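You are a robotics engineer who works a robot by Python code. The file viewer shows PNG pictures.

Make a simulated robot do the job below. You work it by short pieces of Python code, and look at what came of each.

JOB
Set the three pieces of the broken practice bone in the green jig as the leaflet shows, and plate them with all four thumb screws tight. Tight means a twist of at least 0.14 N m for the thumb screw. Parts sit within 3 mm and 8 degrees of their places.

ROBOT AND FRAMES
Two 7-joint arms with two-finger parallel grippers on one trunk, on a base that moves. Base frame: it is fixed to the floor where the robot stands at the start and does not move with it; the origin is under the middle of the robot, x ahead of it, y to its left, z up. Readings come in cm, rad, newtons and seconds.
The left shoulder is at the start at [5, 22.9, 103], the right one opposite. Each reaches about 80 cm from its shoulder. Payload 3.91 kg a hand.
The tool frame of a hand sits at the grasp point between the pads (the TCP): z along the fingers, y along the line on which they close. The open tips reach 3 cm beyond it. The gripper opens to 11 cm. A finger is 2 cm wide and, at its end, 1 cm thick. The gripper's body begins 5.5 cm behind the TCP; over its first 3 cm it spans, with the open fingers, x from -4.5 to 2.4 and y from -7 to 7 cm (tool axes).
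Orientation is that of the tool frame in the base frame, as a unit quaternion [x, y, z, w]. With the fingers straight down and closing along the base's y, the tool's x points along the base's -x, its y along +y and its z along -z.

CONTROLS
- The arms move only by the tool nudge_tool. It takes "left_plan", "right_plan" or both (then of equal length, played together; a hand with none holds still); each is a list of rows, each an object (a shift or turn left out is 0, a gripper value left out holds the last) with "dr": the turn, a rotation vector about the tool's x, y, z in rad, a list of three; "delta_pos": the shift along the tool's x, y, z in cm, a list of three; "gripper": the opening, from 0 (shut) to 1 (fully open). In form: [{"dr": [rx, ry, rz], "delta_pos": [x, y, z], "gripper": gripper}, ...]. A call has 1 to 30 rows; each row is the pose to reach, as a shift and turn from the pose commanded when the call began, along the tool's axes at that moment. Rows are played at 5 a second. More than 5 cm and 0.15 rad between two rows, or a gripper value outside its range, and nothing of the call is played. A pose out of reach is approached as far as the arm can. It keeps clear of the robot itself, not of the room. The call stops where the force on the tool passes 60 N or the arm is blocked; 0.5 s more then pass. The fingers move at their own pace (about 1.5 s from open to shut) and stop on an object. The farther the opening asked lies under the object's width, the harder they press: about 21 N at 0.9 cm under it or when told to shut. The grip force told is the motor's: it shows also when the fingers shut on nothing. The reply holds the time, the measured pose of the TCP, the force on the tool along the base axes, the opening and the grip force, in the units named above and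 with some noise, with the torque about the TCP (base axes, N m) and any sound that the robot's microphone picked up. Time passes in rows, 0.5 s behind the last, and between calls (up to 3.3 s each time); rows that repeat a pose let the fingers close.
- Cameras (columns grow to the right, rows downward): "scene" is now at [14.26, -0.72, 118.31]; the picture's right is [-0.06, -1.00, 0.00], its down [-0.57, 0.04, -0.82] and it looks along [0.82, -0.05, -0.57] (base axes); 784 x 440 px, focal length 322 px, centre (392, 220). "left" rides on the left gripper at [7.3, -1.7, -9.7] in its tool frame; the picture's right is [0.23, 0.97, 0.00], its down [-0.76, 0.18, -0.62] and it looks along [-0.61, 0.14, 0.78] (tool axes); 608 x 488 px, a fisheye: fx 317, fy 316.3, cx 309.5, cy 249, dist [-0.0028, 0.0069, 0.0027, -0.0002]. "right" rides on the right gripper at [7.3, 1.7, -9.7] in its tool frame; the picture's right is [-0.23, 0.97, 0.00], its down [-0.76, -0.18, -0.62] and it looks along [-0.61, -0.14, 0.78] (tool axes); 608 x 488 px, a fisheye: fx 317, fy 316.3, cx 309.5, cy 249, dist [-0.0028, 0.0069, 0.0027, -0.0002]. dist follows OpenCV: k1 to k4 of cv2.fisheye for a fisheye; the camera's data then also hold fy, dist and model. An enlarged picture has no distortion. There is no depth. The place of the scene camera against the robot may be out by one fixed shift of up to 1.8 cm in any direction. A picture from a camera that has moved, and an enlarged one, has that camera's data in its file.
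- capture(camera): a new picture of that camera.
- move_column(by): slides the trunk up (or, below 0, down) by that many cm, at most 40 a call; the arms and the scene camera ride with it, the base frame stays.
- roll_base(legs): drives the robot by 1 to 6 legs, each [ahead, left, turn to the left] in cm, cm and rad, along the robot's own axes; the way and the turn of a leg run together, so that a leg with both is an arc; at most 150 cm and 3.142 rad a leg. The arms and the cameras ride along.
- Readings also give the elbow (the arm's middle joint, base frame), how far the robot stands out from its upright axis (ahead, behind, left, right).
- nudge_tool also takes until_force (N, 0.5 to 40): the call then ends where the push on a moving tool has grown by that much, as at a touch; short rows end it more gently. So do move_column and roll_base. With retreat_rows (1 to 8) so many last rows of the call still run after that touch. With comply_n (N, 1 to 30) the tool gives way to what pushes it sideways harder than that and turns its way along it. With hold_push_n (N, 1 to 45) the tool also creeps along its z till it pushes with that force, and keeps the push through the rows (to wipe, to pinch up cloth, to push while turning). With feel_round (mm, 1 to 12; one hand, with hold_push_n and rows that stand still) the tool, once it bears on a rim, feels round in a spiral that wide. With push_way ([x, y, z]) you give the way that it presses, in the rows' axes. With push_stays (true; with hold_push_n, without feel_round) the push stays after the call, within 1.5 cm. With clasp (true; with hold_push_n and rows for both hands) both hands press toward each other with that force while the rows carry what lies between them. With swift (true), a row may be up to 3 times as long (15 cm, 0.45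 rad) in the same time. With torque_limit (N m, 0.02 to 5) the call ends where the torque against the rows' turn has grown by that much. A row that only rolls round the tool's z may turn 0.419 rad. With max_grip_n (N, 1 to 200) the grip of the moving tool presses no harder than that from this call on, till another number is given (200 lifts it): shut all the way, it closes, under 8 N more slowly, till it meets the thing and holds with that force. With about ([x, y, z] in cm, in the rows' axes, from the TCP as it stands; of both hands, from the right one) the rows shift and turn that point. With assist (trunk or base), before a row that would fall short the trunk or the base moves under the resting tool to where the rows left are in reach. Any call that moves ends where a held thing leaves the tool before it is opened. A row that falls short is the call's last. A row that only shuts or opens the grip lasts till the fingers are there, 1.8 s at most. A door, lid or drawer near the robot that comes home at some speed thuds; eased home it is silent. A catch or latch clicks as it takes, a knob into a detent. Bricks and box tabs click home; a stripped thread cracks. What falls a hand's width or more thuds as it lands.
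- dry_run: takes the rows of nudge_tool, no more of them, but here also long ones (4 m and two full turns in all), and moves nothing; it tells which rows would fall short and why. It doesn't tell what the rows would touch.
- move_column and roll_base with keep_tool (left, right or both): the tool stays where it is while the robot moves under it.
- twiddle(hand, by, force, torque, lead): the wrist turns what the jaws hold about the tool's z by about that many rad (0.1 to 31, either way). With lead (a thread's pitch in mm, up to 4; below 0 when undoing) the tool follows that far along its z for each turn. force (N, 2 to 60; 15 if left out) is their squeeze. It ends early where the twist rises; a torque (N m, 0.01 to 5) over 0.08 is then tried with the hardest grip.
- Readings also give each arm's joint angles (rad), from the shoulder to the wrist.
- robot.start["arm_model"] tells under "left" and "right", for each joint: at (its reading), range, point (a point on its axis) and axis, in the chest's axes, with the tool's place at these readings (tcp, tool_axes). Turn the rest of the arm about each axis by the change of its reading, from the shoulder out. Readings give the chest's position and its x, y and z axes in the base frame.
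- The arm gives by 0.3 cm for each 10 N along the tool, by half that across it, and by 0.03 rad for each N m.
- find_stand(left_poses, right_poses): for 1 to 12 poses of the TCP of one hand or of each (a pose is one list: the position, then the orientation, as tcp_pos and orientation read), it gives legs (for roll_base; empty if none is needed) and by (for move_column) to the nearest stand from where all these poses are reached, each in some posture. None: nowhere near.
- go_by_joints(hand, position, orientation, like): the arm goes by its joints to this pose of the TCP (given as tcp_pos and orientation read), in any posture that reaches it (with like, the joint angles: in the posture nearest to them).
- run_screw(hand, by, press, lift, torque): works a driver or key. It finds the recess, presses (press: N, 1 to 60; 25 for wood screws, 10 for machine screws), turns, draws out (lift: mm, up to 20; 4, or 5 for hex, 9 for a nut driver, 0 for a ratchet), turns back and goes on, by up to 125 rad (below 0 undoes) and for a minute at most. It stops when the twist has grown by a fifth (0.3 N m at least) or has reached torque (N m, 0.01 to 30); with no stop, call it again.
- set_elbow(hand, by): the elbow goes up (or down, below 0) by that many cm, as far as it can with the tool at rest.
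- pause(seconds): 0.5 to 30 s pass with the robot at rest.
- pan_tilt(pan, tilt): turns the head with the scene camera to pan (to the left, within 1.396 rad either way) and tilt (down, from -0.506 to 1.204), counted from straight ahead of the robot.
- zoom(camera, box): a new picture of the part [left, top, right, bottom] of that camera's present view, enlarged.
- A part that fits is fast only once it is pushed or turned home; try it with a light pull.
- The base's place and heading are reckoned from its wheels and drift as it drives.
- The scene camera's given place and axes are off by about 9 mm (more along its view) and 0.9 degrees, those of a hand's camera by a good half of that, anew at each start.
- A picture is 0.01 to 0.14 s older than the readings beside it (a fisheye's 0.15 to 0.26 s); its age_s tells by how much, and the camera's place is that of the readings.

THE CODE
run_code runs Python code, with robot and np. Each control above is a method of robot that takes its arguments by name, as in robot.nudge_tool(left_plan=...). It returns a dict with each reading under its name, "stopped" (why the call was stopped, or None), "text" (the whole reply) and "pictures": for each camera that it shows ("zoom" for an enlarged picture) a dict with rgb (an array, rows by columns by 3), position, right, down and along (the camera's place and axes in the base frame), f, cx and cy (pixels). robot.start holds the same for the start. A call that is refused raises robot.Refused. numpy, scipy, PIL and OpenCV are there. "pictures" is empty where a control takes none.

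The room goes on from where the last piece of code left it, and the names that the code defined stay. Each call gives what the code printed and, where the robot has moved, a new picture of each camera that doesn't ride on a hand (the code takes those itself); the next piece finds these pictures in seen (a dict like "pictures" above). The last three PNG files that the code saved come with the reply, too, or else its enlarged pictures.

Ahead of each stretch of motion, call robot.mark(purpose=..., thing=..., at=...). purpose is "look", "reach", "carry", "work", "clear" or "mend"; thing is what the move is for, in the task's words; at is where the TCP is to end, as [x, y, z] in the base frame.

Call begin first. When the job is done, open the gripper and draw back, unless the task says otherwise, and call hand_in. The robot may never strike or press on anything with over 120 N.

Request:
begin()

```text
The code runs in /workdir/runs/start0.
clock: 0.0
left_tcp_pos: [51.86, 26.81, 101.9]
left_orientation: [0.0, 1.0, 0.0, 0.0]
left_wrist_force: [-0.5, 0.3, 0.1]
left_torque: [0.01, 0.0, -0.03]
left_width: 11.0
left_gripper_force: 0.2
left_joint angles: [1.752, 0.717, -1.271, 1.342, 1.616, -2.011, 0.656]
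left_elbow: [29.23, 41.83, 107.65]
right_tcp_pos: [32.13, -14.42, 107.1]
right_orientation: [0.0, 1.0, 0.0, 0.0]
right_wrist_force: [-0.4, -0.4, -0.4]
right_torque: [0.02, 0.02, 0.04]
right_width: 11.03
right_gripper_force: 0.0
right_joint angles: [1.913, 0.679, -1.143, 1.991, -1.016, 2.011, -1.642]
right_elbow: [28.5, -40.89, 112.41]
trunk travel left (down, up): [-25.0, 25.3]
robot x, y, heading: [-0.04, 0.16, 0.001]
stands out: [56.6, 29.5, 48.7, 47.8]
chest position: [0.05, 0.02, 103.01]
chest axes: [[1.0, 0.0, 0.0], [0.0, 1.0, 0.0], [0.0, 0.0, 1.0]]
head pan, tilt: [-0.063, 0.606]
at 0 s; pictures: scene
```

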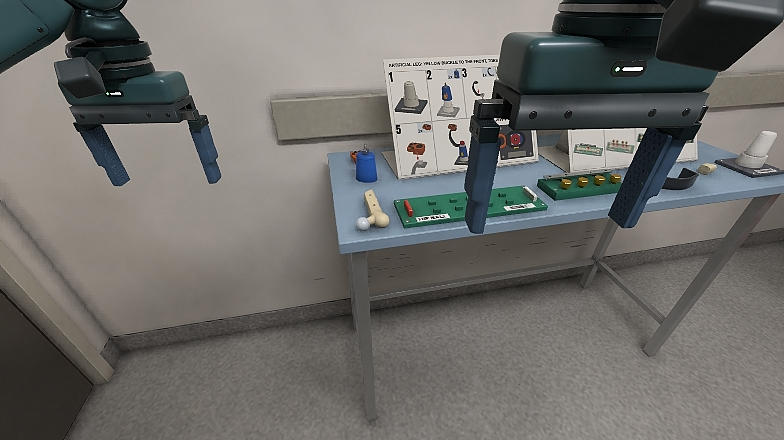

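```python
import numpy as np, cv2
from PIL import Image
print(robot.start.keys())
for k,v in robot.start.items():
    if k not in ('pictures',): print(k, v)
p=robot.start['pictures']['scene']
print({k:v for k,v in p.items() if k!='rgb'})
def save(pic,name):
    Image.fromarray(pic['rgb']).save(name)
for i,b in enumerate([[330,120,560,250],[540,110,784,240],[370,45,560,185]]):
    r=robot.zoom(camera='scene',box=b)
    save(r['pictures']['zoom'],f'z{i}.png')
    print({k:(v if k!='rgb' else v.shape) for k,v in r['pictures']['zoom'].items()})
```

```text
dict_keys(['stopped', 'text', 'clock', 'left_tcp_pos', 'left_orientation', 'left_wrist_force', 'left_torque', 'left_width', 'left_gripper_force', 'left_joint angles', 'left_elbow', 'right_tcp_pos', 'right_orientation', 'right_wrist_force', 'right_torque', 'right_width', 'right_gripper_force', 'right_joint angles', 'right_elbow', 'trunk travel left (down, up)', 'robot x, y, heading', 'stands out', 'chest position', 'chest axes', 'head pan, tilt', 'pictures', 'arm_model'])
stopped None
text clock: 0.0
left_tcp_pos: [51.86, 26.81, 101.9]
left_orientation: [0.0, 1.0, 0.0, 0.0]
left_wrist_force: [-0.5, 0.3, 0.1]
left_torque: [0.01, 0.0, -0.03]
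left_width: 11.0
left_gripper_force: 0.2
left_joint angles: [1.752, 0.717, -1.271, 1.342, 1.616, -2.011, 0.656]
left_elbow: [29.23, 41.83, 107.65]
right_tcp_pos: [32.13, -14.42, 107.1]
right_orientation: [0.0, 1.0, 0.0, 0.0]
right_wrist_force: [-0.4, -0.4, -0.4]
right_torque: [0.02, 0.02, 0.04]
right_width: 11.03
right_gripper_force: 0.0
right_joint angles: [1.913, 0.679, -1.143, 1.991, -1.016, 2.011, -1.642]
right_elbow: [28.5, -40.89, 112.41]
trunk travel left (down, up): [-25.0, 25.3]
robot x, y, heading: [-0.04, 0.16, 0.001]
stands out: [56.6, 29.5, 48.7, 47.8]
chest position: [0.05, 0.02, 103.01]
chest axes: [[1.0, 0.0, 0.0], [0.0, 1.0, 0.0], [0.0, 0.0, 1.0]]
head pan, tilt: [-0.063, 0.606]
clock 0.0
left_tcp_pos [51.86, 26.81, 101.9]
left_orientation [0.0, 1.0, 0.0, 0.0]
left_wrist_force [-0.5, 0.3, 0.1]
left_torque [0.01, 0.0, -0.03]
left_width 11.0
left_gripper_force 0.2
left_joint angles [1.752, 0.717, -1.271, 1.342, 1.616, -2.011, 0.656]
left_elbow [29.23, 41.83, 107.65]
right_tcp_pos [32.13, -14.42, 107.1]
right_orientation [0.0, 1.0, 0.0, 0.0]
right_wrist_force [-0.4, -0.4, -0.4]
right_torque [0.02, 0.02, 0.04]
right_width 11.03
right_gripper_force 0.0
right_joint angles [1.913, 0.679, -1.143, 1.991, -1.016, 2.011, -1.642]
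right_elbow [28.5, -40.89, 112.41]
trunk travel left (down, up) [-25.0, 25.3]
robot x, y, heading [-0.04, 0.16, 0.001]
stands out [56.6, 29.5, 48.7, 47.8]
chest position [0.05, 0.02, 103.01]
chest axes [[1.0, 0.0, 0.0], [0.0, 1.0, 0.0], [0.0, 0.0, 1.0]]
head pan, tilt [-0.063, 0.606]
arm_model {'left': {'at': [1.75231, 0.71698, -1.2699, 1.34181, 1.61583, -2.0101, 0.65589], 'range': [[-1.15192, 2.96706], [-0.40143, 2.56563], [-2.56563, 2.56563], [0.03491, 2.51327], [-2.86234, 2.86234], [-2.00713, 2.00713], [-3.00197, 3.00197]], 'point': [[5.0, 16.46, 0.0], [5.0, 22.9, 0.0], [11.9, 29.01, 1.27], [29.11, 41.83, 5.03], [37.19, 38.14, 9.19], [51.82, 26.88, 17.86], [51.82, 26.88, 12.36]], 'axis': [[0.0, -1.0, 0.0], [-0.1805, 0.0, 0.9836], [-0.7415, -0.6571, -0.1361], [0.364, -0.2235, -0.9042], [-0.7173, 0.552, -0.4252], [-0.6098, -0.7925, 0.0001], [0.0001, 0.0, 1.0]], 'slides': [False, False, False, False, False, False, False], 'tcp': [51.82, 26.88, -1.14], 'tool_axes': [[-1.0, 0.0, 0.0001], [0.0, 1.0, 0.0], [-0.0001, 0.0, -1.0]]}, 'right': {'at': [1.91306, 0.67858, -1.14232, 1.9909, -1.01561, 2.00992, -1.64183], 'range': [[-1.15192, 2.96706], [-0.40143, 2.56563], [-2.56563, 2.56563], [0.03491, 2.51327], [-2.86234, 2.86234], [-2.00713, 2.00713], [-3.00197, 3.00197]], 'point': [[5.0, -16.46, 0.0], [5.0, -22.9, 0.0], [11.82, -28.74, 2.43], [28.53, -40.94, 9.27], [30.81, -32.84, 14.31], [32.13, -14.43, 22.99], [32.13, -14.43, 17.49]], 'axis': [[0.0, -1.0, 0.0], [0.3356, 0.0, -0.942], [0.7334, -0.6276, 0.2613], [-0.5509, -0.3235, 0.7693], [0.0646, 0.9025, 0.4257], [-0.9975, 0.071, 0.0008], [-0.0007, 0.0007, -1.0]], 'slides': [False, False, False, False, False, False, False], 'tcp': [32.12, -14.42, 3.99], 'tool_axes': [[-1.0, 0.0, 0.0007], [0.0, 1.0, 0.0007], [-0.0007, 0.0007, -1.0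]]}}
{'position': array([ 14.26,  -0.72, 118.31]), 'right': array([-0.0633, -0.998 ,  0.    ]), 'down': array([-0.568 ,  0.036 , -0.8223]), 'along': array([ 0.8206, -0.0521, -0.5691]), 'f': 321.7, 'cx': 392.0, 'cy': 220.0, 'age_s': 0.105}
{'position': array([ 14.26,  -0.72, 118.31]), 'right': array([-0.0633, -0.998 ,  0.    ]), 'down': array([-0.568 ,  0.036 , -0.8223]), 'along': array([ 0.8206, -0.0521, -0.5691]), 'f': 1088.9, 'cx': 212.6, 'cy': 338.5, 'age_s': 0.105, 'rgb': (440, 784, 3)}
{'position': array([ 14.26,  -0.72, 118.31]), 'right': array([-0.0633, -0.998 ,  0.    ]), 'down': array([-0.568 ,  0.036 , -0.8223]), 'along': array([ 0.8206, -0.0521, -0.5691]), 'f': 1033.7, 'cx': -475.5, 'cy': 364.6, 'age_s': 0.105, 'rgb': (440, 784, 3)}
{'position': array([ 14.26,  -0.72, 118.31]), 'right': array([-0.0633, -0.998 ,  0.    ]), 'down': array([-0.568 ,  0.036 , -0.8223]), 'along': array([ 0.8206, -0.0521, -0.5691]), 'f': 1011.1, 'cx': 162.6, 'cy': 550.0, 'age_s': 0.105, 'rgb': (440, 784, 3)}
at 0 s; pictures: z0.png, z1.png, z2.png
```

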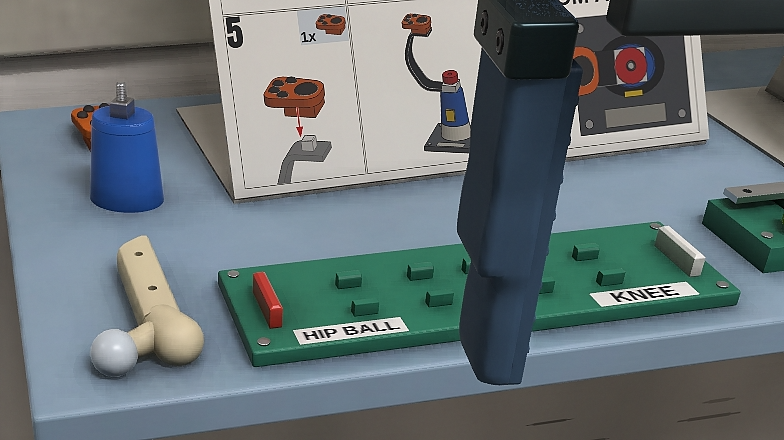

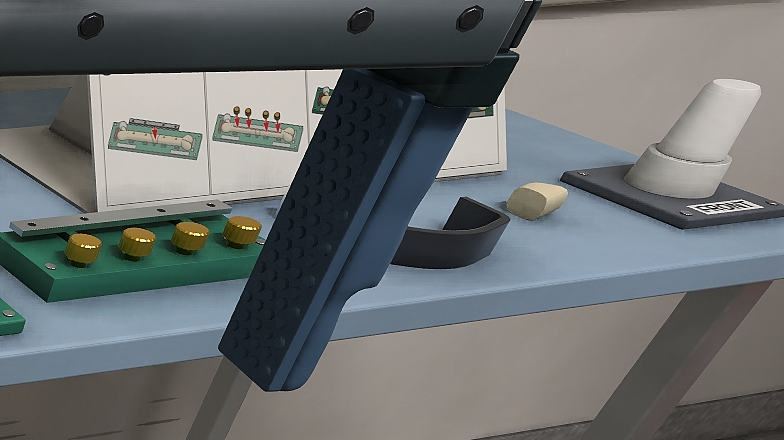

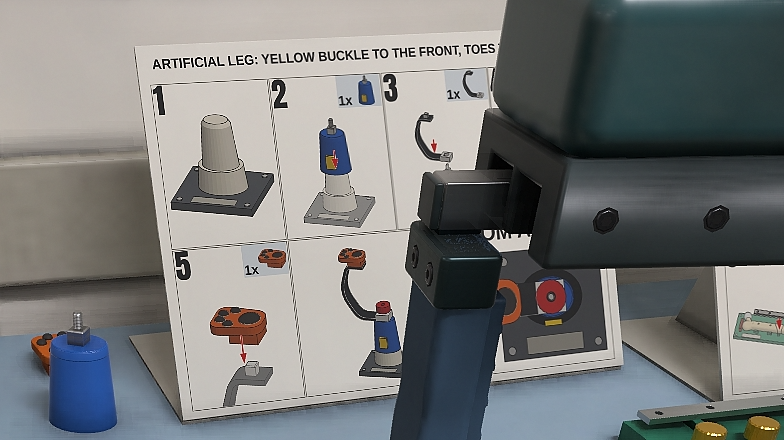

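```python
def ray(p,u,v):
    if p.get('model') or p.get('dist') is not None:
        K=np.array([[p['f'],0,p['cx']],[0,p.get('fy',p['f']),p['cy']],[0,0,1]],float)
        xy=cv2.fisheye.undistortPoints(np.array([[[u,v]]],float),K,np.array(p['dist'],float))[0,0]
    else:
        xy=[(u-p['cx'])/p['f'],(v-p['cy'])/p['f']]
    d=np.array(p['along'])+xy[0]*np.array(p['right'])+xy[1]*np.array(p['down'])
    return d/np.linalg.norm(d)
def onz(p,u,v,z):
    d=ray(p,u,v); o=np.array(p['position']); return o+d*(z-o[2])/d[2]
S0=robot.start['pictures']['scene']
print(onz(S0,371,420,0), onz(S0,650,354,0))
for z in (70,75,80,85):
    print(z,[onz(S0,u,v,z).round(1) for u,v in [(340,246),(328,153),(784,187),(350,255)]])
for c in ('left','right'):
    r=robot.capture(camera=c); q=r['pictures'][c]; save(q,c+'.png'); print({k:v for k,v in q.items() if k!='rgb'})
```

```text
[65.90753753  3.15993324  0.        ] [  83.46410178 -109.40960645    0.        ]
70 [array([73.9,  7.8, 70. ]), array([129.8,  16.2,  70. ]), array([  94.2, -127.5,   70. ]), array([70.5,  5.3, 70. ])]
75 [array([67.7,  6.9, 75. ]), array([117.8,  14.4,  75. ]), array([  85.9, -114.4,   75. ]), array([64.7,  4.7, 75. ])]
80 [array([61.6,  6. , 80. ]), array([105.9,  12.7,  80. ]), array([  77.6, -101.2,   80. ]), array([58.9,  4.1, 80. ])]
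85 [array([55.4,  5.2, 85. ]), array([93.9, 10.9, 85. ]), array([ 69.4, -88.1,  85. ]), array([53.1,  3.4, 85. ])]
{'position': array([ 44.63,  25.23, 111.42]), 'right': array([-0.2264,  0.9741,  0.    ]), 'down': array([0.7614, 0.177 , 0.6236]), 'along': array([ 0.6074,  0.1412, -0.7817]), 'f': 317.0, 'cx': 309.5, 'cy': 249.0, 'fy': 316.3, 'dist': array([-0.0028,  0.0069,  0.0027, -0.0002]), 'model': 'fisheye', 'age_s': 0.227}
{'position': array([ 25. , -12.7, 116.7]), 'right': array([2.278e-01, 9.737e-01, 1.000e-04]), 'down': array([ 0.7621, -0.1784,  0.6225]), 'along': array([ 0.6061, -0.1418, -0.7826]), 'f': 317.0, 'cx': 309.5, 'cy': 249.0, 'fy': 316.3, 'dist': array([-0.0028,  0.0069,  0.0027, -0.0002]), 'model': 'fisheye', 'age_s': 0.242}
at 0 s; pictures: left.png, right.png
```

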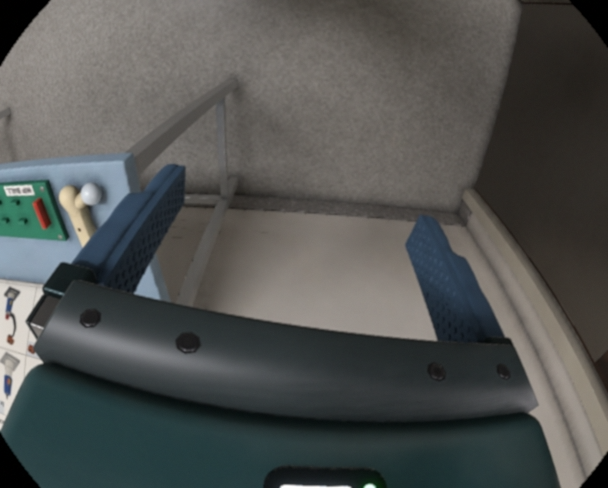

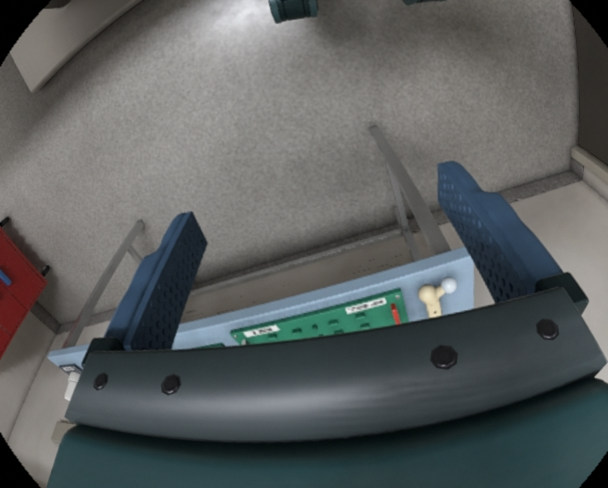

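```python
L0=robot.capture(camera='left')['pictures']['left']; R0=robot.capture(camera='right')['pictures']['right']
def tri(obs):
    A=np.zeros((3,3));b=np.zeros(3)
    for p,u,v in obs:
        d=ray(p,u,v);o=np.array(p['position']);M=np.eye(3)-np.outer(d,d);A+=M;b+=M@o
    x=np.linalg.solve(A,b)
    res=[np.linalg.norm(np.cross(ray(p,u,v),x-np.array(p['position']))) for p,u,v in obs]
    return x.round(2),np.round(res,2)
print('ball',tri([(S0,363.2,223.7),(L0,91,194),(R0,448,286)]))
print('corner',tri([(S0,339.5,245),(L0,125,157),(R0,468,256)]))
r=robot.zoom(camera='right',box=[0,200,304,440]); save(r['pictures']['zoom'],'z0.png')
r=robot.zoom(camera='scene',box=[650,110,784,200]); save(r['pictures']['zoom'],'z1.png')
r=robot.zoom(camera='scene',box=[530,110,670,210]); save(r['pictures']['zoom'],'z2.png')
```

```text
ball (array([65.56,  1.86, 81.65]), array([0.43, 0.23, 0.21]))
corner (array([61.22,  6.18, 79.73]), array([0.63, 0.6 , 0.25]))
at 0 s; pictures: z0.png, z1.png, z2.png
```

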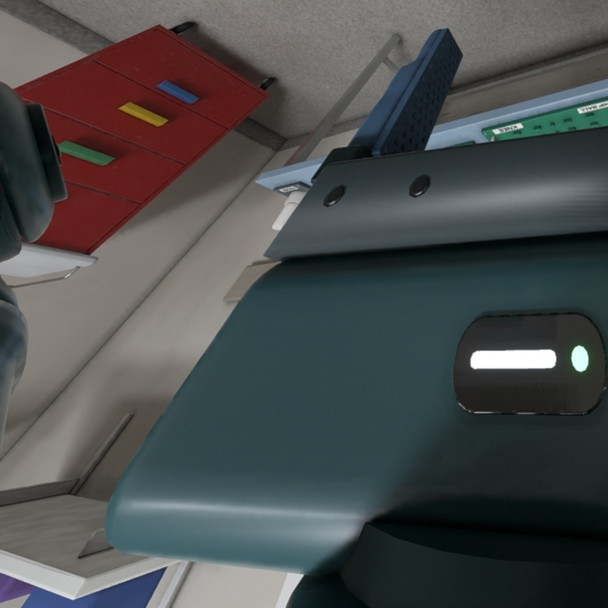

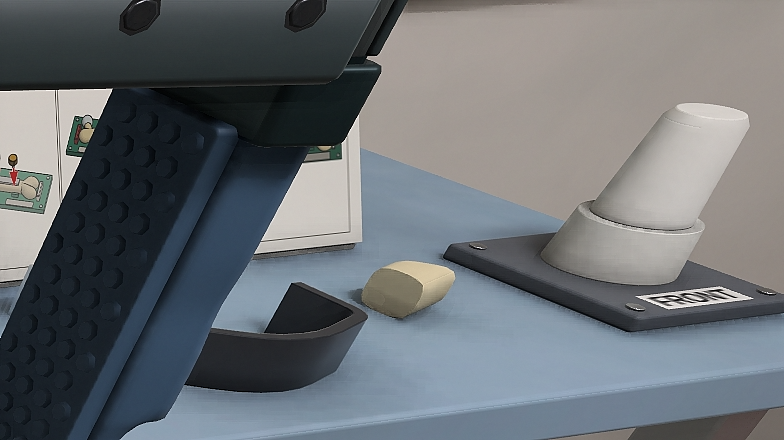

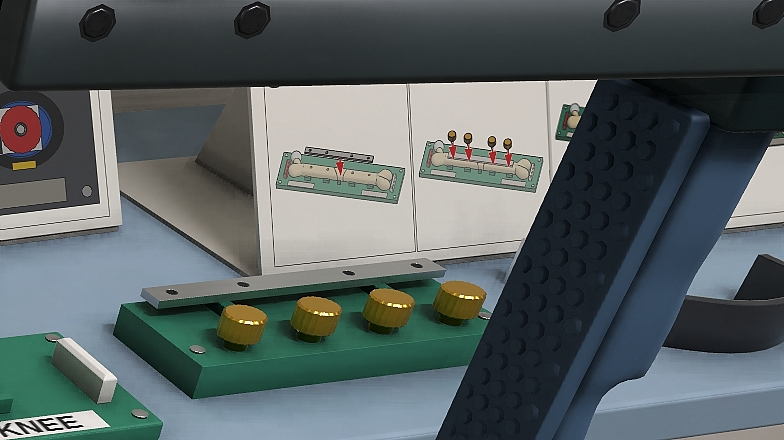

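```python
for n,(u,v,z) in dict(cornerFL=(339.5,245,80),edge=(600,210,80),edge2=(784,187,80),jigFL=(404,224,81),jigFR=(547,206,81),jigBL=(394,199,81),jigBR=(524,185,81),hip=(376,208,81),scr1=(566,182,84),scr4=(616,177,84),wedge=(707,169,81),leaf1=(399,178,80),leaf1r=(538,162,80),leaf2=(571,175,80),leaf2r=(697,161,80),leaftop=(383,59,100),blue=(366,180,80),stump=(750,170,81)).items():
    print(n,onz(S0,u,v,z).round(1))
```

```text
cornerFL [61.9  6.2 80. ]
edge [ 70.5 -50.   80. ]
edge2 [  77.6 -101.2   80. ]
jigFL [66.5 -6.4 81. ]
jigFR [ 71.3 -38.1  81. ]
jigBL [76.3 -5.1 81. ]
jigBR [ 80.9 -36.9  81. ]
hip [72.8 -1.  81. ]
scr1 [ 76.3 -44.1  84. ]
scr4 [ 78.  -56.9  84. ]
wedge [ 86.4 -88.7  81. ]
leaf1 [88.4 -7.2 80. ]
leaf1r [ 95.7 -47.3  80. ]
leaf2 [ 87.2 -52.4  80. ]
leaf2r [ 93.5 -92.8  80. ]
leaftop [142.9  -5.6 100. ]
blue [87.8  1.3 80. ]
stump [ 85.1 -99.5  81. ]
at 0 s; pictures: none, as the robot has not moved
```

```python
th=0.145
M=np.array([[np.sin(th)/th,-(1-np.cos(th))/th],[(1-np.cos(th))/th,np.sin(th)/th]])
al=np.linalg.solve(M,[35.0,-40.5]); print(al)
robot.mark(purpose='reach',thing='practice bone pieces and green jig on the table',at=[82.5,-6.5,101.9])
r=robot.roll_base(legs=[[float(al[0]),float(al[1]),th]]); print(r['text'])
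r=robot.pan_tilt(pan=-0.1,tilt=0.75); print(r['text'])
```

```text
[ 32.00240558 -42.96651575]
clock: 4.4
left_tcp_pos: [83.52, -7.47, 101.93]
left_orientation: [-0.068, 0.998, 0.0, 0.0]
left_wrist_force: [1.3, -0.5, -0.8]
left_torque: [0.0, -0.04, 0.02]
left_width: 11.0
left_gripper_force: 0.0
left_joint angles: [1.752, 0.717, -1.271, 1.342, 1.616, -2.011, 0.656]
left_elbow: [59.15, 4.28, 108.48]
right_tcp_pos: [69.65, -50.93, 107.01]
right_orientation: [-0.068, 0.998, 0.0, 0.0]
right_wrist_force: [-1.3, 0.0, -0.1]
right_torque: [0.01, -0.01, -0.03]
right_width: 11.03
right_gripper_force: 0.0
right_joint angles: [1.913, 0.679, -1.141, 1.991, -1.016, 2.011, -1.642]
right_elbow: [69.84, -77.95, 112.28]
trunk travel left (down, up): [-25.0, 25.3]
robot x, y, heading: [35.99, -40.81, 0.139]
stands out: [56.6, 29.5, 48.7, 47.7]
chest position: [35.86, -41.14, 103.02]
chest axes: [[0.9907, 0.136, 0.0002], [-0.136, 0.9907, -0.0002], [-0.0002, 0.0001, 1.0]]
head pan, tilt: [-0.063, 0.606]
clock: 5.5
left_tcp_pos: [83.55, -7.49, 101.92]
left_orientation: [-0.068, 0.998, 0.0, 0.0]
left_wrist_force: [0.3, -0.7, 0.1]
left_torque: [0.03, -0.01, -0.02]
left_width: 11.0
left_gripper_force: 0.0
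left_joint angles: [1.752, 0.717, -1.271, 1.342, 1.616, -2.011, 0.656]
left_elbow: [59.15, 4.28, 108.48]
right_tcp_pos: [69.68, -50.96, 107.0]
right_orientation: [-0.068, 0.998, 0.0, 0.0]
right_wrist_force: [-0.3, -0.3, 0.4]
right_torque: [-0.02, -0.01, -0.03]
right_width: 11.03
right_gripper_force: 0.0
right_joint angles: [1.913, 0.679, -1.141, 1.991, -1.016, 2.011, -1.642]
right_elbow: [69.84, -77.95, 112.28]
trunk travel left (down, up): [-25.0, 25.3]
robot x, y, heading: [36.0, -40.83, 0.139]
stands out: [56.6, 29.5, 48.7, 47.8]
chest position: [35.89, -41.17, 103.02]
chest axes: [[0.9907, 0.136, 0.0], [-0.136, 0.9907, 0.0], [0.0, 0.0, 1.0]]
head pan, tilt: [-0.099, 0.749]
at 6 s; pictures: scene
```

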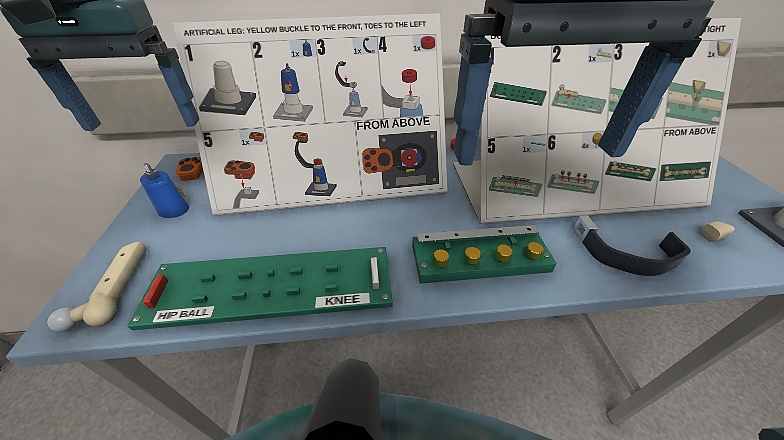

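```python
S1=seen['scene']; print({k:v for k,v in S1.items() if k!='rgb'})
def zoom(cam,box,name):
    q=robot.zoom(camera=cam,box=box)['pictures']['zoom']; save(q,name); return q
zoom('scene',[480,10,750,135],'z0.png')
zoom('scene',[480,125,730,225],'z1.png')
zoom('scene',[650,30,740,130],'z2.png')
```

```text
{'position': array([ 49.31, -40.3 , 116.73]), 'right': array([ 0.0374, -0.9993,  0.    ]), 'down': array([-0.6808, -0.0255, -0.732 ]), 'along': array([ 0.7315,  0.0274, -0.6813]), 'f': 321.7, 'cx': 392.0, 'cy': 220.0, 'age_s': 0.094}
at 6 s; pictures: z0.png, z1.png, z2.png
```

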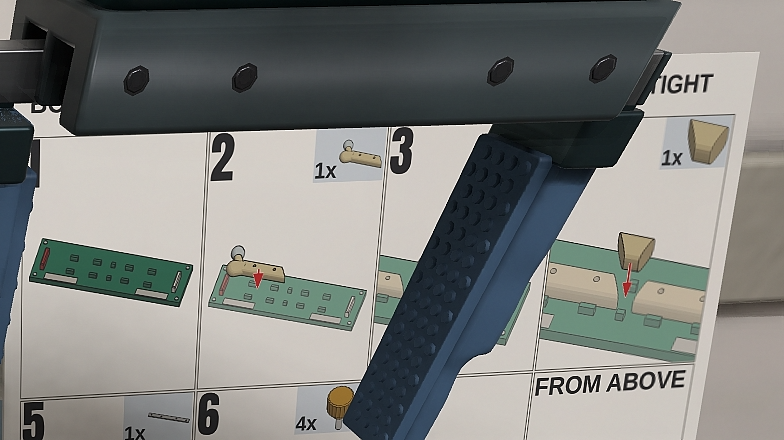

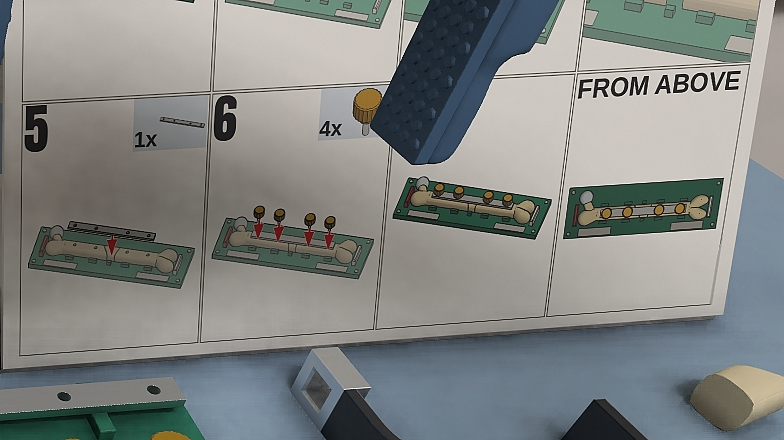

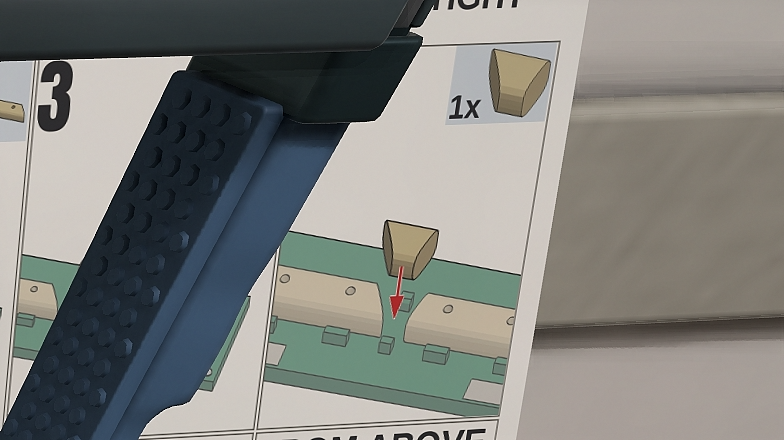

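```python
L1=robot.capture(camera='left')['pictures']['left']; R1=robot.capture(camera='right')['pictures']['right']
save(L1,'left.png'); save(R1,'right.png')
zoom('scene',[640,140,784,290],'z0.png')
```

```text
at 6 s; pictures: left.png, right.png, z0.png
```

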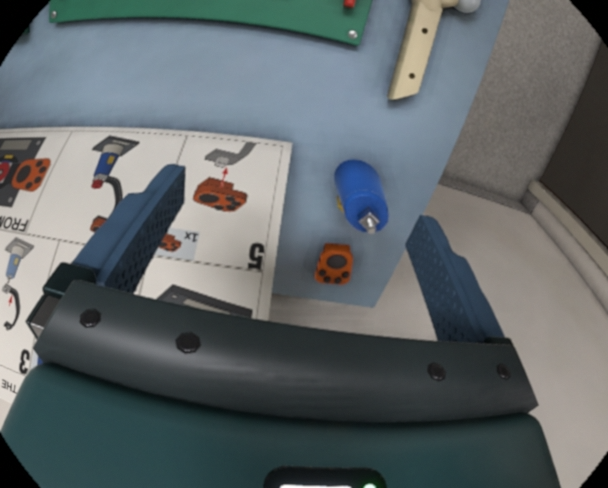

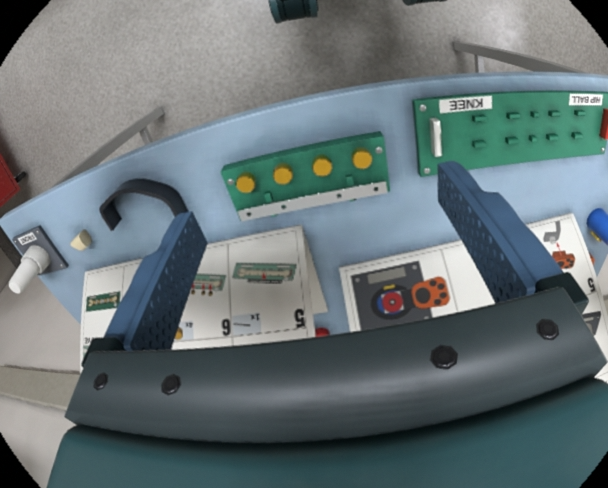

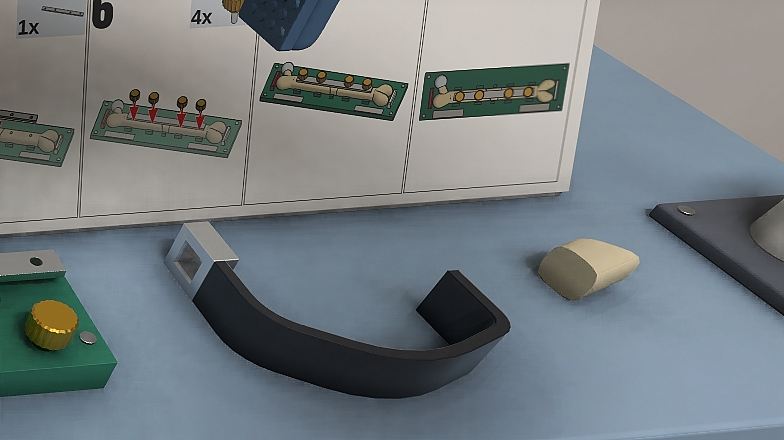

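```python
zoom('scene',[410,100,530,230],'z0.png')
zoom('right',[0,150,200,350],'z1.png')
zoom('right',[250,220,400,370],'z2.png')
```

```text
at 6 s; pictures: z0.png, z1.png, z2.png
```

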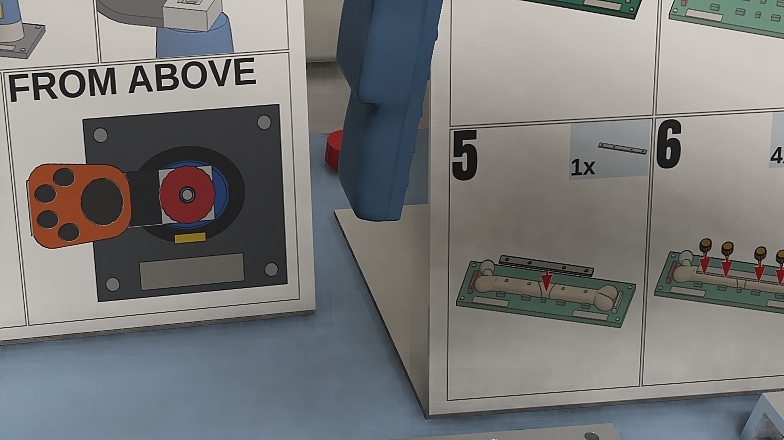

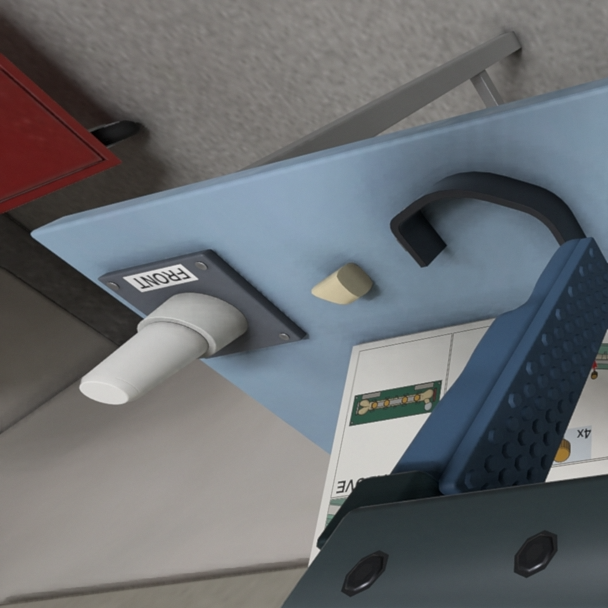

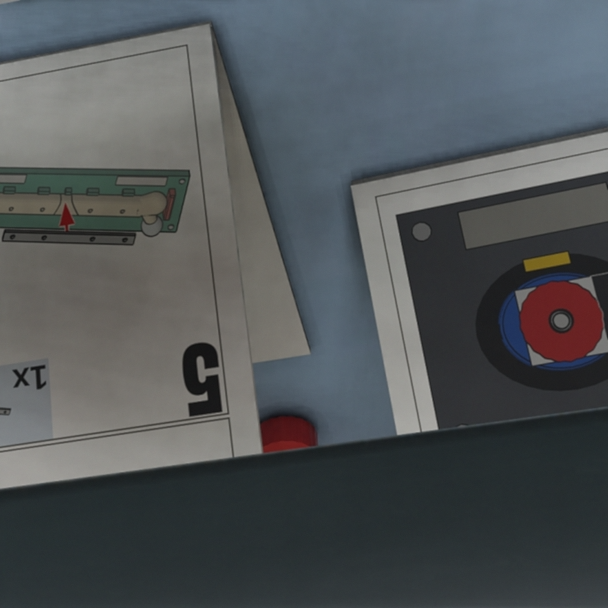

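```python
robot.mark(purpose='look',thing='knee piece of the practice bone',at=[69.7,-51,107])
r=robot.pan_tilt(pan=-1.2,tilt=0.5); print(r['text'])
```

```text
clock: 7.3
left_tcp_pos: [83.55, -7.5, 101.92]
left_orientation: [-0.068, 0.998, 0.0, 0.0]
left_wrist_force: [-0.4, 0.5, 0.8]
left_torque: [0.03, -0.01, 0.0]
left_width: 11.0
left_gripper_force: 0.1
left_joint angles: [1.752, 0.717, -1.271, 1.342, 1.616, -2.011, 0.656]
left_elbow: [59.15, 4.28, 108.48]
right_tcp_pos: [69.68, -50.96, 107.0]
right_orientation: [-0.068, 0.998, 0.0, 0.0]
right_wrist_force: [-0.2, -0.3, 0.4]
right_torque: [-0.01, 0.01, -0.02]
right_width: 11.03
right_gripper_force: 0.2
right_joint angles: [1.913, 0.679, -1.141, 1.991, -1.016, 2.011, -1.642]
right_elbow: [69.84, -77.95, 112.28]
trunk travel left (down, up): [-25.0, 25.3]
robot x, y, heading: [36.0, -40.83, 0.139]
stands out: [56.6, 29.5, 48.7, 47.8]
chest position: [35.89, -41.17, 103.02]
chest axes: [[0.9907, 0.136, 0.0], [-0.136, 0.9907, 0.0], [0.0, 0.0, 1.0]]
head pan, tilt: [-1.199, 0.497]
at 7 s; pictures: scene
```

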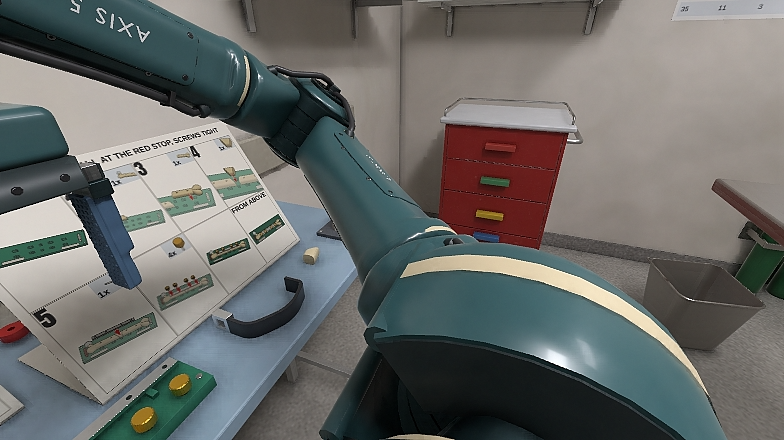

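```python
S2=seen['scene']
zoom('scene',[430,80,600,160],'z0.png')
zoom('scene',[70,115,310,260],'z1.png')
zoom('scene',[0,280,140,420],'z2.png')
```

```text
at 7 s; pictures: z0.png, z1.png, z2.png
```

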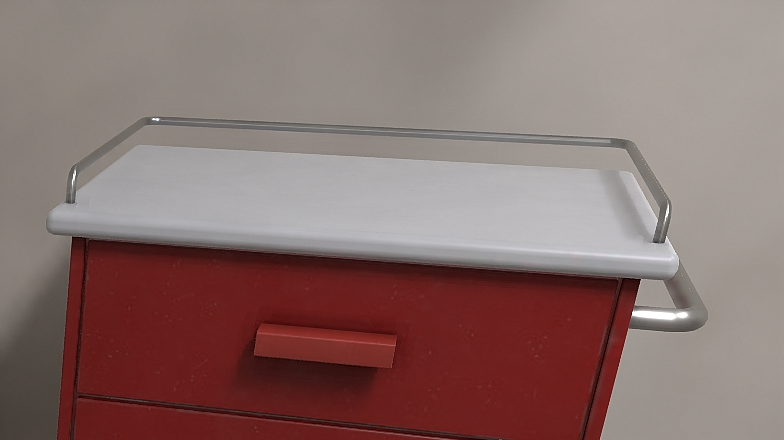

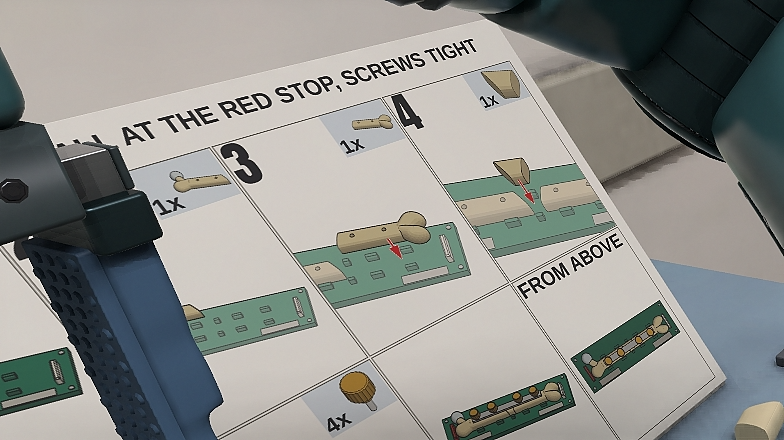

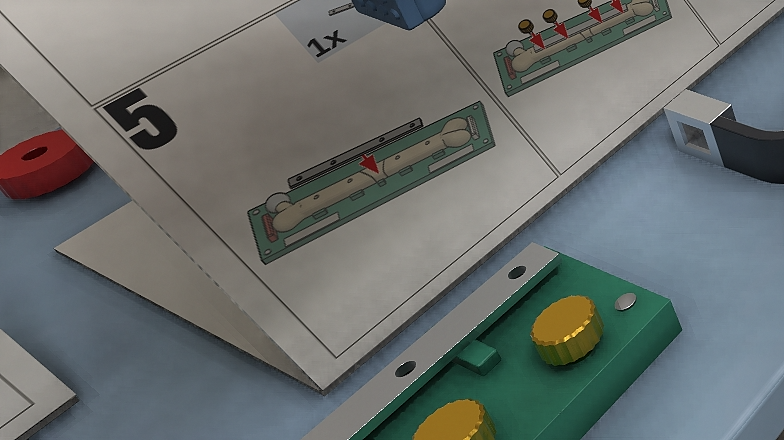

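```python
print('scr1',tri([(S1,441,256),(R1,362,160)]))
print('scr2',tri([(S1,472.5,254),(R1,322,168),(S2,144,417)]))
print('scr4',tri([(S1,535,249),(R1,246,184)]))
print('leaf2 BL',tri([(S1,482,222),(R1,302,226),(S2,100,404)]))
print('leaf2 BR',tri([(S1,711,205),(R1,85,271),(S2,299,239)]))
print('leaf2 TR',tri([(S1,742,17),(S2,223,121)]))
print('leaf1 BL',tri([(S1,212,214),(R1,572,214),(L1,292,143)]))
print('leaf1 BR',tri([(S1,447,192),(R1,339,267)]))
print('leaf1 TL',tri([(S1,174,22),(S0,383,59)]))
print('red',tri([(S1,455,144),(R1,322,332),(S2,11,331)]))
for z in (79.5,):
    for n,(p,u,v) in dict(FL=(S1,7,360),F=(S1,400,322),FR=(S1,784,281),BL=(L1,375,307),BL2=(L1,272,297),RB=(S1,725,157),RB2=(S2,327,207),RB3=(S2,275,200),sup=(S1,453,163),sup2=(S2,17,360),back=(S1,450,139),cFR=(R1,1,218)).items():
        print(n,onz(p,u,v,z).round(1))
```

```text
scr1 (array([ 75.55, -45.68,  86.09]), array([0.35, 0.35]))
scr2 (array([ 76.59, -51.82,  85.44]), array([2.23, 1.65, 3.8 ]))
scr4 (array([ 77.48, -58.18,  85.7 ]), array([0.59, 0.59]))
leaf2 BL (array([ 86.84, -53.74,  81.35]), array([0.62, 0.48, 0.72]))
leaf2 BR (array([ 91.69, -93.16,  82.07]), array([1.26, 0.82, 0.47]))
leaf2 TR (array([ 118.33, -100.35,  103.88]), array([0.26, 0.26]))
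leaf1 BL (array([87.33, -8.26, 81.2 ]), array([0.93, 0.46, 0.5 ]))
leaf1 BR (array([ 94.35, -48.53,  81.57]), array([0.31, 0.31]))
leaf1 TL (array([105.69,  -4.21, 105.23]), array([0.06, 0.06]))
red (array([112.87, -52.56,  80.44]), array([0.82, 0.79, 0.98]))
FL [63.8  4.8 79.5]
F [ 70.4 -40.5  79.5]
FR [ 78.7 -94.6  79.5]
BL [107.5  12.8  79.5]
BL2 [110.9  -2.8  79.5]
RB [ 111.8 -109.6   79.5]
RB2 [ 100.1 -113.3   79.5]
RB3 [ 116.5 -109.5   79.5]
sup [107.3 -50.9  79.5]
sup2 [107.2 -52.   79.5]
back [117.5 -51.3  79.5]
cFR [  78.2 -114.2   79.5]
at 7 s; pictures: none, as the robot has not moved
```

```python
r=robot.pan_tilt(pan=-1.396,tilt=0.4)
S3=robot.capture(camera='scene')['pictures']['scene']
zoom('scene',[600,130,784,330],'z0.png')
```

```text
at 8 s; pictures: scene, z0.png
```

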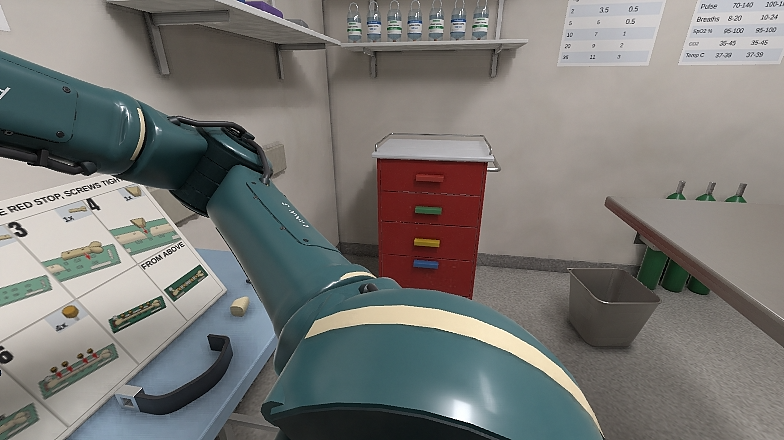

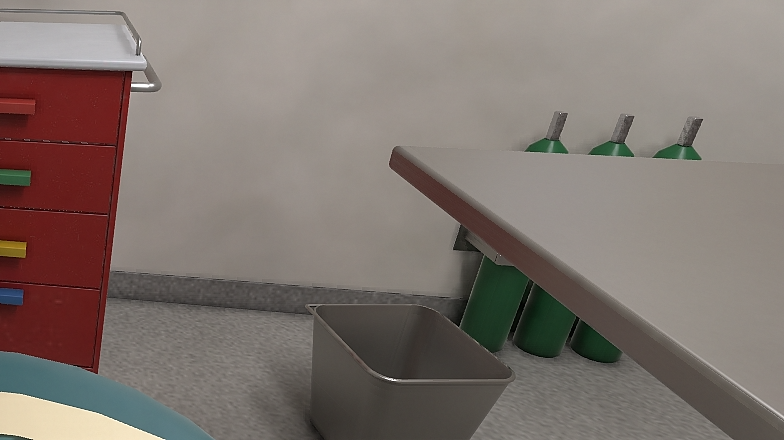

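```python
for z in (75,85,90):
    print(z,[onz(S3,u,v,z).round(0) for u,v in [(607,197),(784,315),(784,203)]], onz(S2,716,180,z).round(0))
print(tri([(S3,607,197),(S2,716,180)]))
print('bucket',onz(S3,605,345,0),'cart',onz(S3,425,300,10))
Image.fromarray(R0['rgb']).crop((0,0,200,150)).resize((800,600)).save('z0.png')
r=robot.pan_tilt(pan=1.396,tilt=0.45)
S4=robot.capture(camera='scene')['pictures']['scene']
```

```text
75 [array([  -6., -209.,   75.]), array([ -21., -131.,   75.]), array([ -74., -222.,   75.])] [  -7. -210.   75.]
85 [array([   4., -174.,   85.]), array([  -7., -114.,   85.]), array([ -49., -185.,   85.])] [   5. -174.   85.]
90 [array([  10., -157.,   90.]), array([   0., -105.,   90.]), array([ -36., -167.,   90.])] [  10. -156.   90.]
(array([   1.75, -182.95,   82.49]), array([0.01, 0.01]))
bucket [ -21.17630115 -203.24587271    0.        ] cart [  70.22174481 -198.15454435   10.        ]
at 11 s; pictures: scene, z0.png
```

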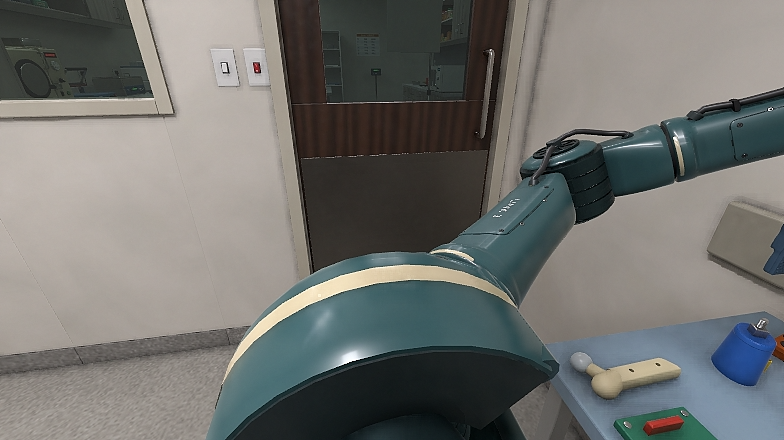

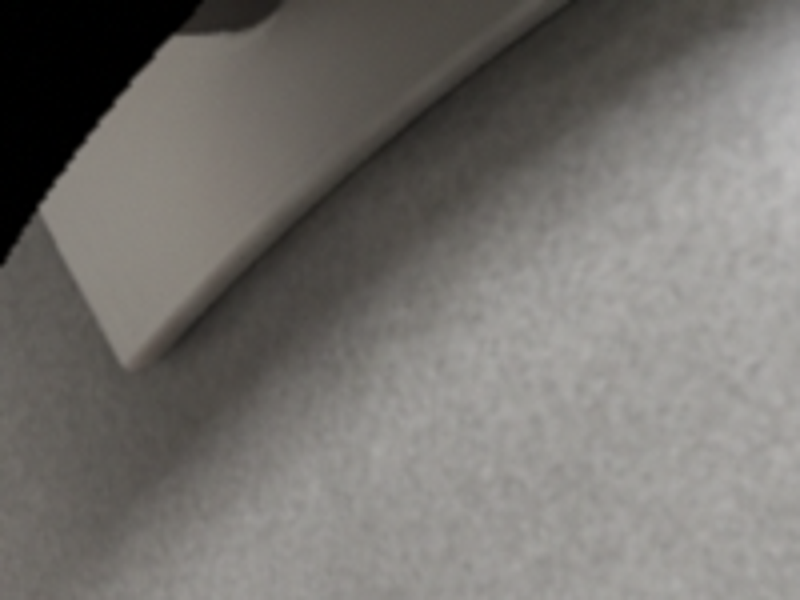

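```python
from scipy.spatial.transform import Rotation as Rot, Slerp
from scipy.interpolate import CubicSpline, PchipInterpolator
ST=dict(r)
def upd(r):
    global ST
    ST.update({k:v for k,v in r.items() if k!='pictures'}); return r
def pose(h):
    return np.array(ST[h+'_tcp_pos'],float), Rot.from_quat(ST[h+'_orientation'])
PSI=0.145; TO=np.array([61.9,6.2,0])
RT=Rot.from_euler('z',PSI)
def T(X,Y,z): return TO+RT.apply([X,Y,z])
def invT(p): return RT.inv().apply(np.array(p)-TO)
DOWN=Rot.from_quat([0,1,0,0])
def ori(yaw,tiltY=0,tiltX=0):
    # yaw in base frame; tiltY>0 leans the fingers ahead (table X)
    return RT*Rot.from_euler('y',-tiltY)*Rot.from_euler('x',tiltX)*RT.inv()*Rot.from_euler('z',yaw)*DOWN
def path(h,wps,v=3.5,w=0.12,n=None,start=None,g0=None,ease=True):
    """wps: list of (pos,rot,grip or None); smooth rows relative to present pose"""
    p0,R0_=start if start is not None else pose(h)
    g=ST[h+'_width']/11 if g0 is None else g0
    anyg=any(len(x)>2 and x[2] is not None for x in wps)
    P=[p0];Q=[R0_];G=[min(1,g)]
    for x in wps:
        P.append(np.array(x[0],float));Q.append(x[1] if x[1] is not None else Q[-1]);G.append(x[2] if len(x)>2 and x[2] is not None else G[-1])
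    P=np.array(P)
    seg=[max(np.linalg.norm(P[i+1]-P[i])/v,(Q[i].inv()*Q[i+1]).magnitude()/w,1e-3) for i in range(len(P)-1)]
    s=np.r_[0,np.cumsum(seg)]
    cs=PchipInterpolator(s,P); sl=Slerp(s,Rot.concatenate(Q))
    N=n or max(1,int(np.ceil(s[-1]*(1.2 if ease else 1))))
    while True:
        t=np.arange(1,N+1)/N
        if ease and N>3:
            a=0.18; vv=1/(1-a)
            t=np.where(t<a,vv*t*t/(2*a),np.where(t>1-a,1-vv*(1-t)**2/(2*a),vv*(t-a/2)))
        u=np.clip(t*s[-1],0,s[-1]); PP=cs(u); QQ=sl(u); GG=np.interp(u,s,G)
        dp=np.linalg.norm(np.diff(np.vstack([p0,PP]),axis=0),axis=1).max()
        QA=Rot.concatenate([R0_,QQ]); dq=(QA[:-1].inv()*QA[1:]).magnitude().max()
        if (dp<4.9 and dq<0.147) or n: break
        N+=1
    rows=[]
    for i in range(N):
        row={'delta_pos':[float(x) for x in R0_.inv().apply(PP[i]-p0)],'dr':[float(x) for x in (R0_.inv()*QQ[i]).as_rotvec()]}
        if anyg: row['gripper']=float(np.clip(GG[i],0,1))
        rows.append(row)
    return rows
def brief(r,hs=('left','right')):
    print('stopped:',r['stopped'],'t',r.get('clock'))
    for h in hs:
        print(h,'pos',r[h+'_tcp_pos'],'q',r[h+'_orientation'],'F',r[h+'_wrist_force'],'T',r[h+'_torque'],'w',r[h+'_width'],'gf',r[h+'_gripper_force'],'j',r[h+'_joint angles'],'elb',r[h+'_elbow'])
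    known=('clock','left_','right_','trunk travel','robot x','stands out','chest','head pan')
    for l in r['text'].split('\n'):
        if not l.startswith(known): print('  >',l)
def go(h,wps,v=3.5,w=0.12,n=None,hold=0,ease=True,quiet=False,**kw):
    rows=path(h,wps,v,w,n,ease=ease); rows+= [rows[-1]]*hold
    assert len(rows)<=30,len(rows)
    r=upd(robot.nudge_tool(**{h+'_plan':rows},**kw))
    if not quiet: brief(r,(h,))
    return r
def dry(h,wps,**kw):
    rows=path(h,wps,**kw); r=robot.dry_run(**{h+'_plan':rows}); print(len(rows),r['text']); return r
print(invT(pose('right')[0]),invT(pose('left')[0]))
for yaw in (PSI-np.pi/2,PSI+np.pi/2):
    Rl=ori(yaw,0.75); print(yaw,RT.inv().apply(Rl.apply([1,0,0])).round(2),RT.inv().apply(Rl.apply([0,0,1])).round(2))
    dry('right',[(T(18,-62,117),ori(PSI+(yaw-PSI)*0.55,0.4),0.5),(T(39,-66,118),Rl,0.3)])
```

```text
[ -0.56083133 -57.68430868 107.        ] [ 19.44325658 -16.68449201 101.92      ]
-1.4257963267948965 [-0.  1. -0.] [ 0.68  0.   -0.73]
18 every row is in reach
1.7157963267948966 [-0. -1. -0.] [ 0.68  0.   -0.73]
18 right hand would fall short: row 9, 10, 11, 12, 13, 14, 15, 16, 17, 18 (row 9: joint 6, 7 at its end (1 is at the shoulder); short by 0.7 cm and 0.035 rad; another posture of the arm reaches the last pose; with assist the robot looks for a place from which the rows are in reach)
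at 11 s; pictures: scene
```

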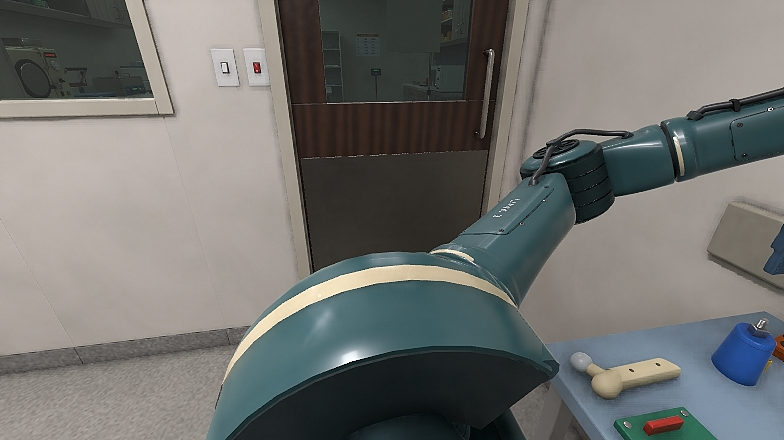

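```python
def onX(p,u,v,X):
    d=RT.inv().apply(ray(p,u,v));o=invT(p['position']);return (o+d*(X-o[0])/d[0]).round(1)
print('wall foot',invT(onz(S0,250,322,0)).round(1),invT(onz(S0,720,250,0)).round(1))
print('table rear',invT(onz(S0,328,153,80.5)).round(1),invT(onz(S1,450,139,80.5)).round(1),invT(onz(L1,375,307,80.5)).round(1))
print('rail',tri([(S0,272,100),(S4,729,203)]), invT(tri([(S0,272,100),(S4,729,203)])[0]))
for X in (47,50):
    print(X,'bracket',onX(S3,165,75,X),onX(S3,160,20,X),'rail',onX(S0,272,100,X),onX(S0,278,143,X))
print('leaf2 top', invT(onz(S1,742,17,105.2)).round(1), 'leaf1 top',invT(onz(S1,174,22,105.2)).round(1),invT(onz(S1,440,14,105.2)).round(1))
```

```text
wall foot [54.4 42.7  0. ] [  51.1 -211.9    0. ]
table rear [43.2  0.  80.5] [ 44.9 -64.3  80.5] [45.  -0.6 80.5]
rail (array([106.22,  26.03,  95.73]), array([0.26, 0.26])) [46.72018663 13.21799763 95.73      ]
47 bracket [  47.  -137.   122.9] [  47.  -139.8  135.8] rail [47.  13.2 95.4] [47.  14.  83.3]
50 bracket [  50.  -140.3  123. ] [  50.  -143.2  136.4] rail [50.  13.6 94.7] [50.  14.4 82.2]
leaf2 top [  35.4 -107.6  105.2] leaf1 top [ 41.7 -16.7 105.2] [ 43.  -59.  105.2]
at 11 s; pictures: none, as the robot has not moved
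```

```python
robot.mark(purpose='look',thing='knee piece of the practice bone, behind the leaflet',at=[float(x) for x in T(39,-66,118)])
upd(robot.pan_tilt(pan=0.15,tilt=0.8))
yaw=PSI-np.pi/2
r=go('right',[(T(18,-62,117),ori(PSI+(yaw-PSI)*0.55,0.4),0.7),(T(39,-66,118),ori(yaw,0.75),0.5)])
R2=robot.capture(camera='right')['pictures']['right']; save(R2,'right.png')
```

```text
stopped: None t 17.3
right pos [109.97, -53.52, 117.9] q [0.608, 0.706, 0.276, 0.237] F [-0.6, 0.5, -0.5] T [-0.02, 0.0, 0.02] w 5.45 gf 0.1 j [2.066, 0.087, -1.618, 0.192, -1.543, 1.312, -1.475] elb [71.17, -59.94, 117.72]
  > right joints allow a turn about the tool's z of: [4.538, -1.571]
at 17 s; pictures: scene, right.png
```

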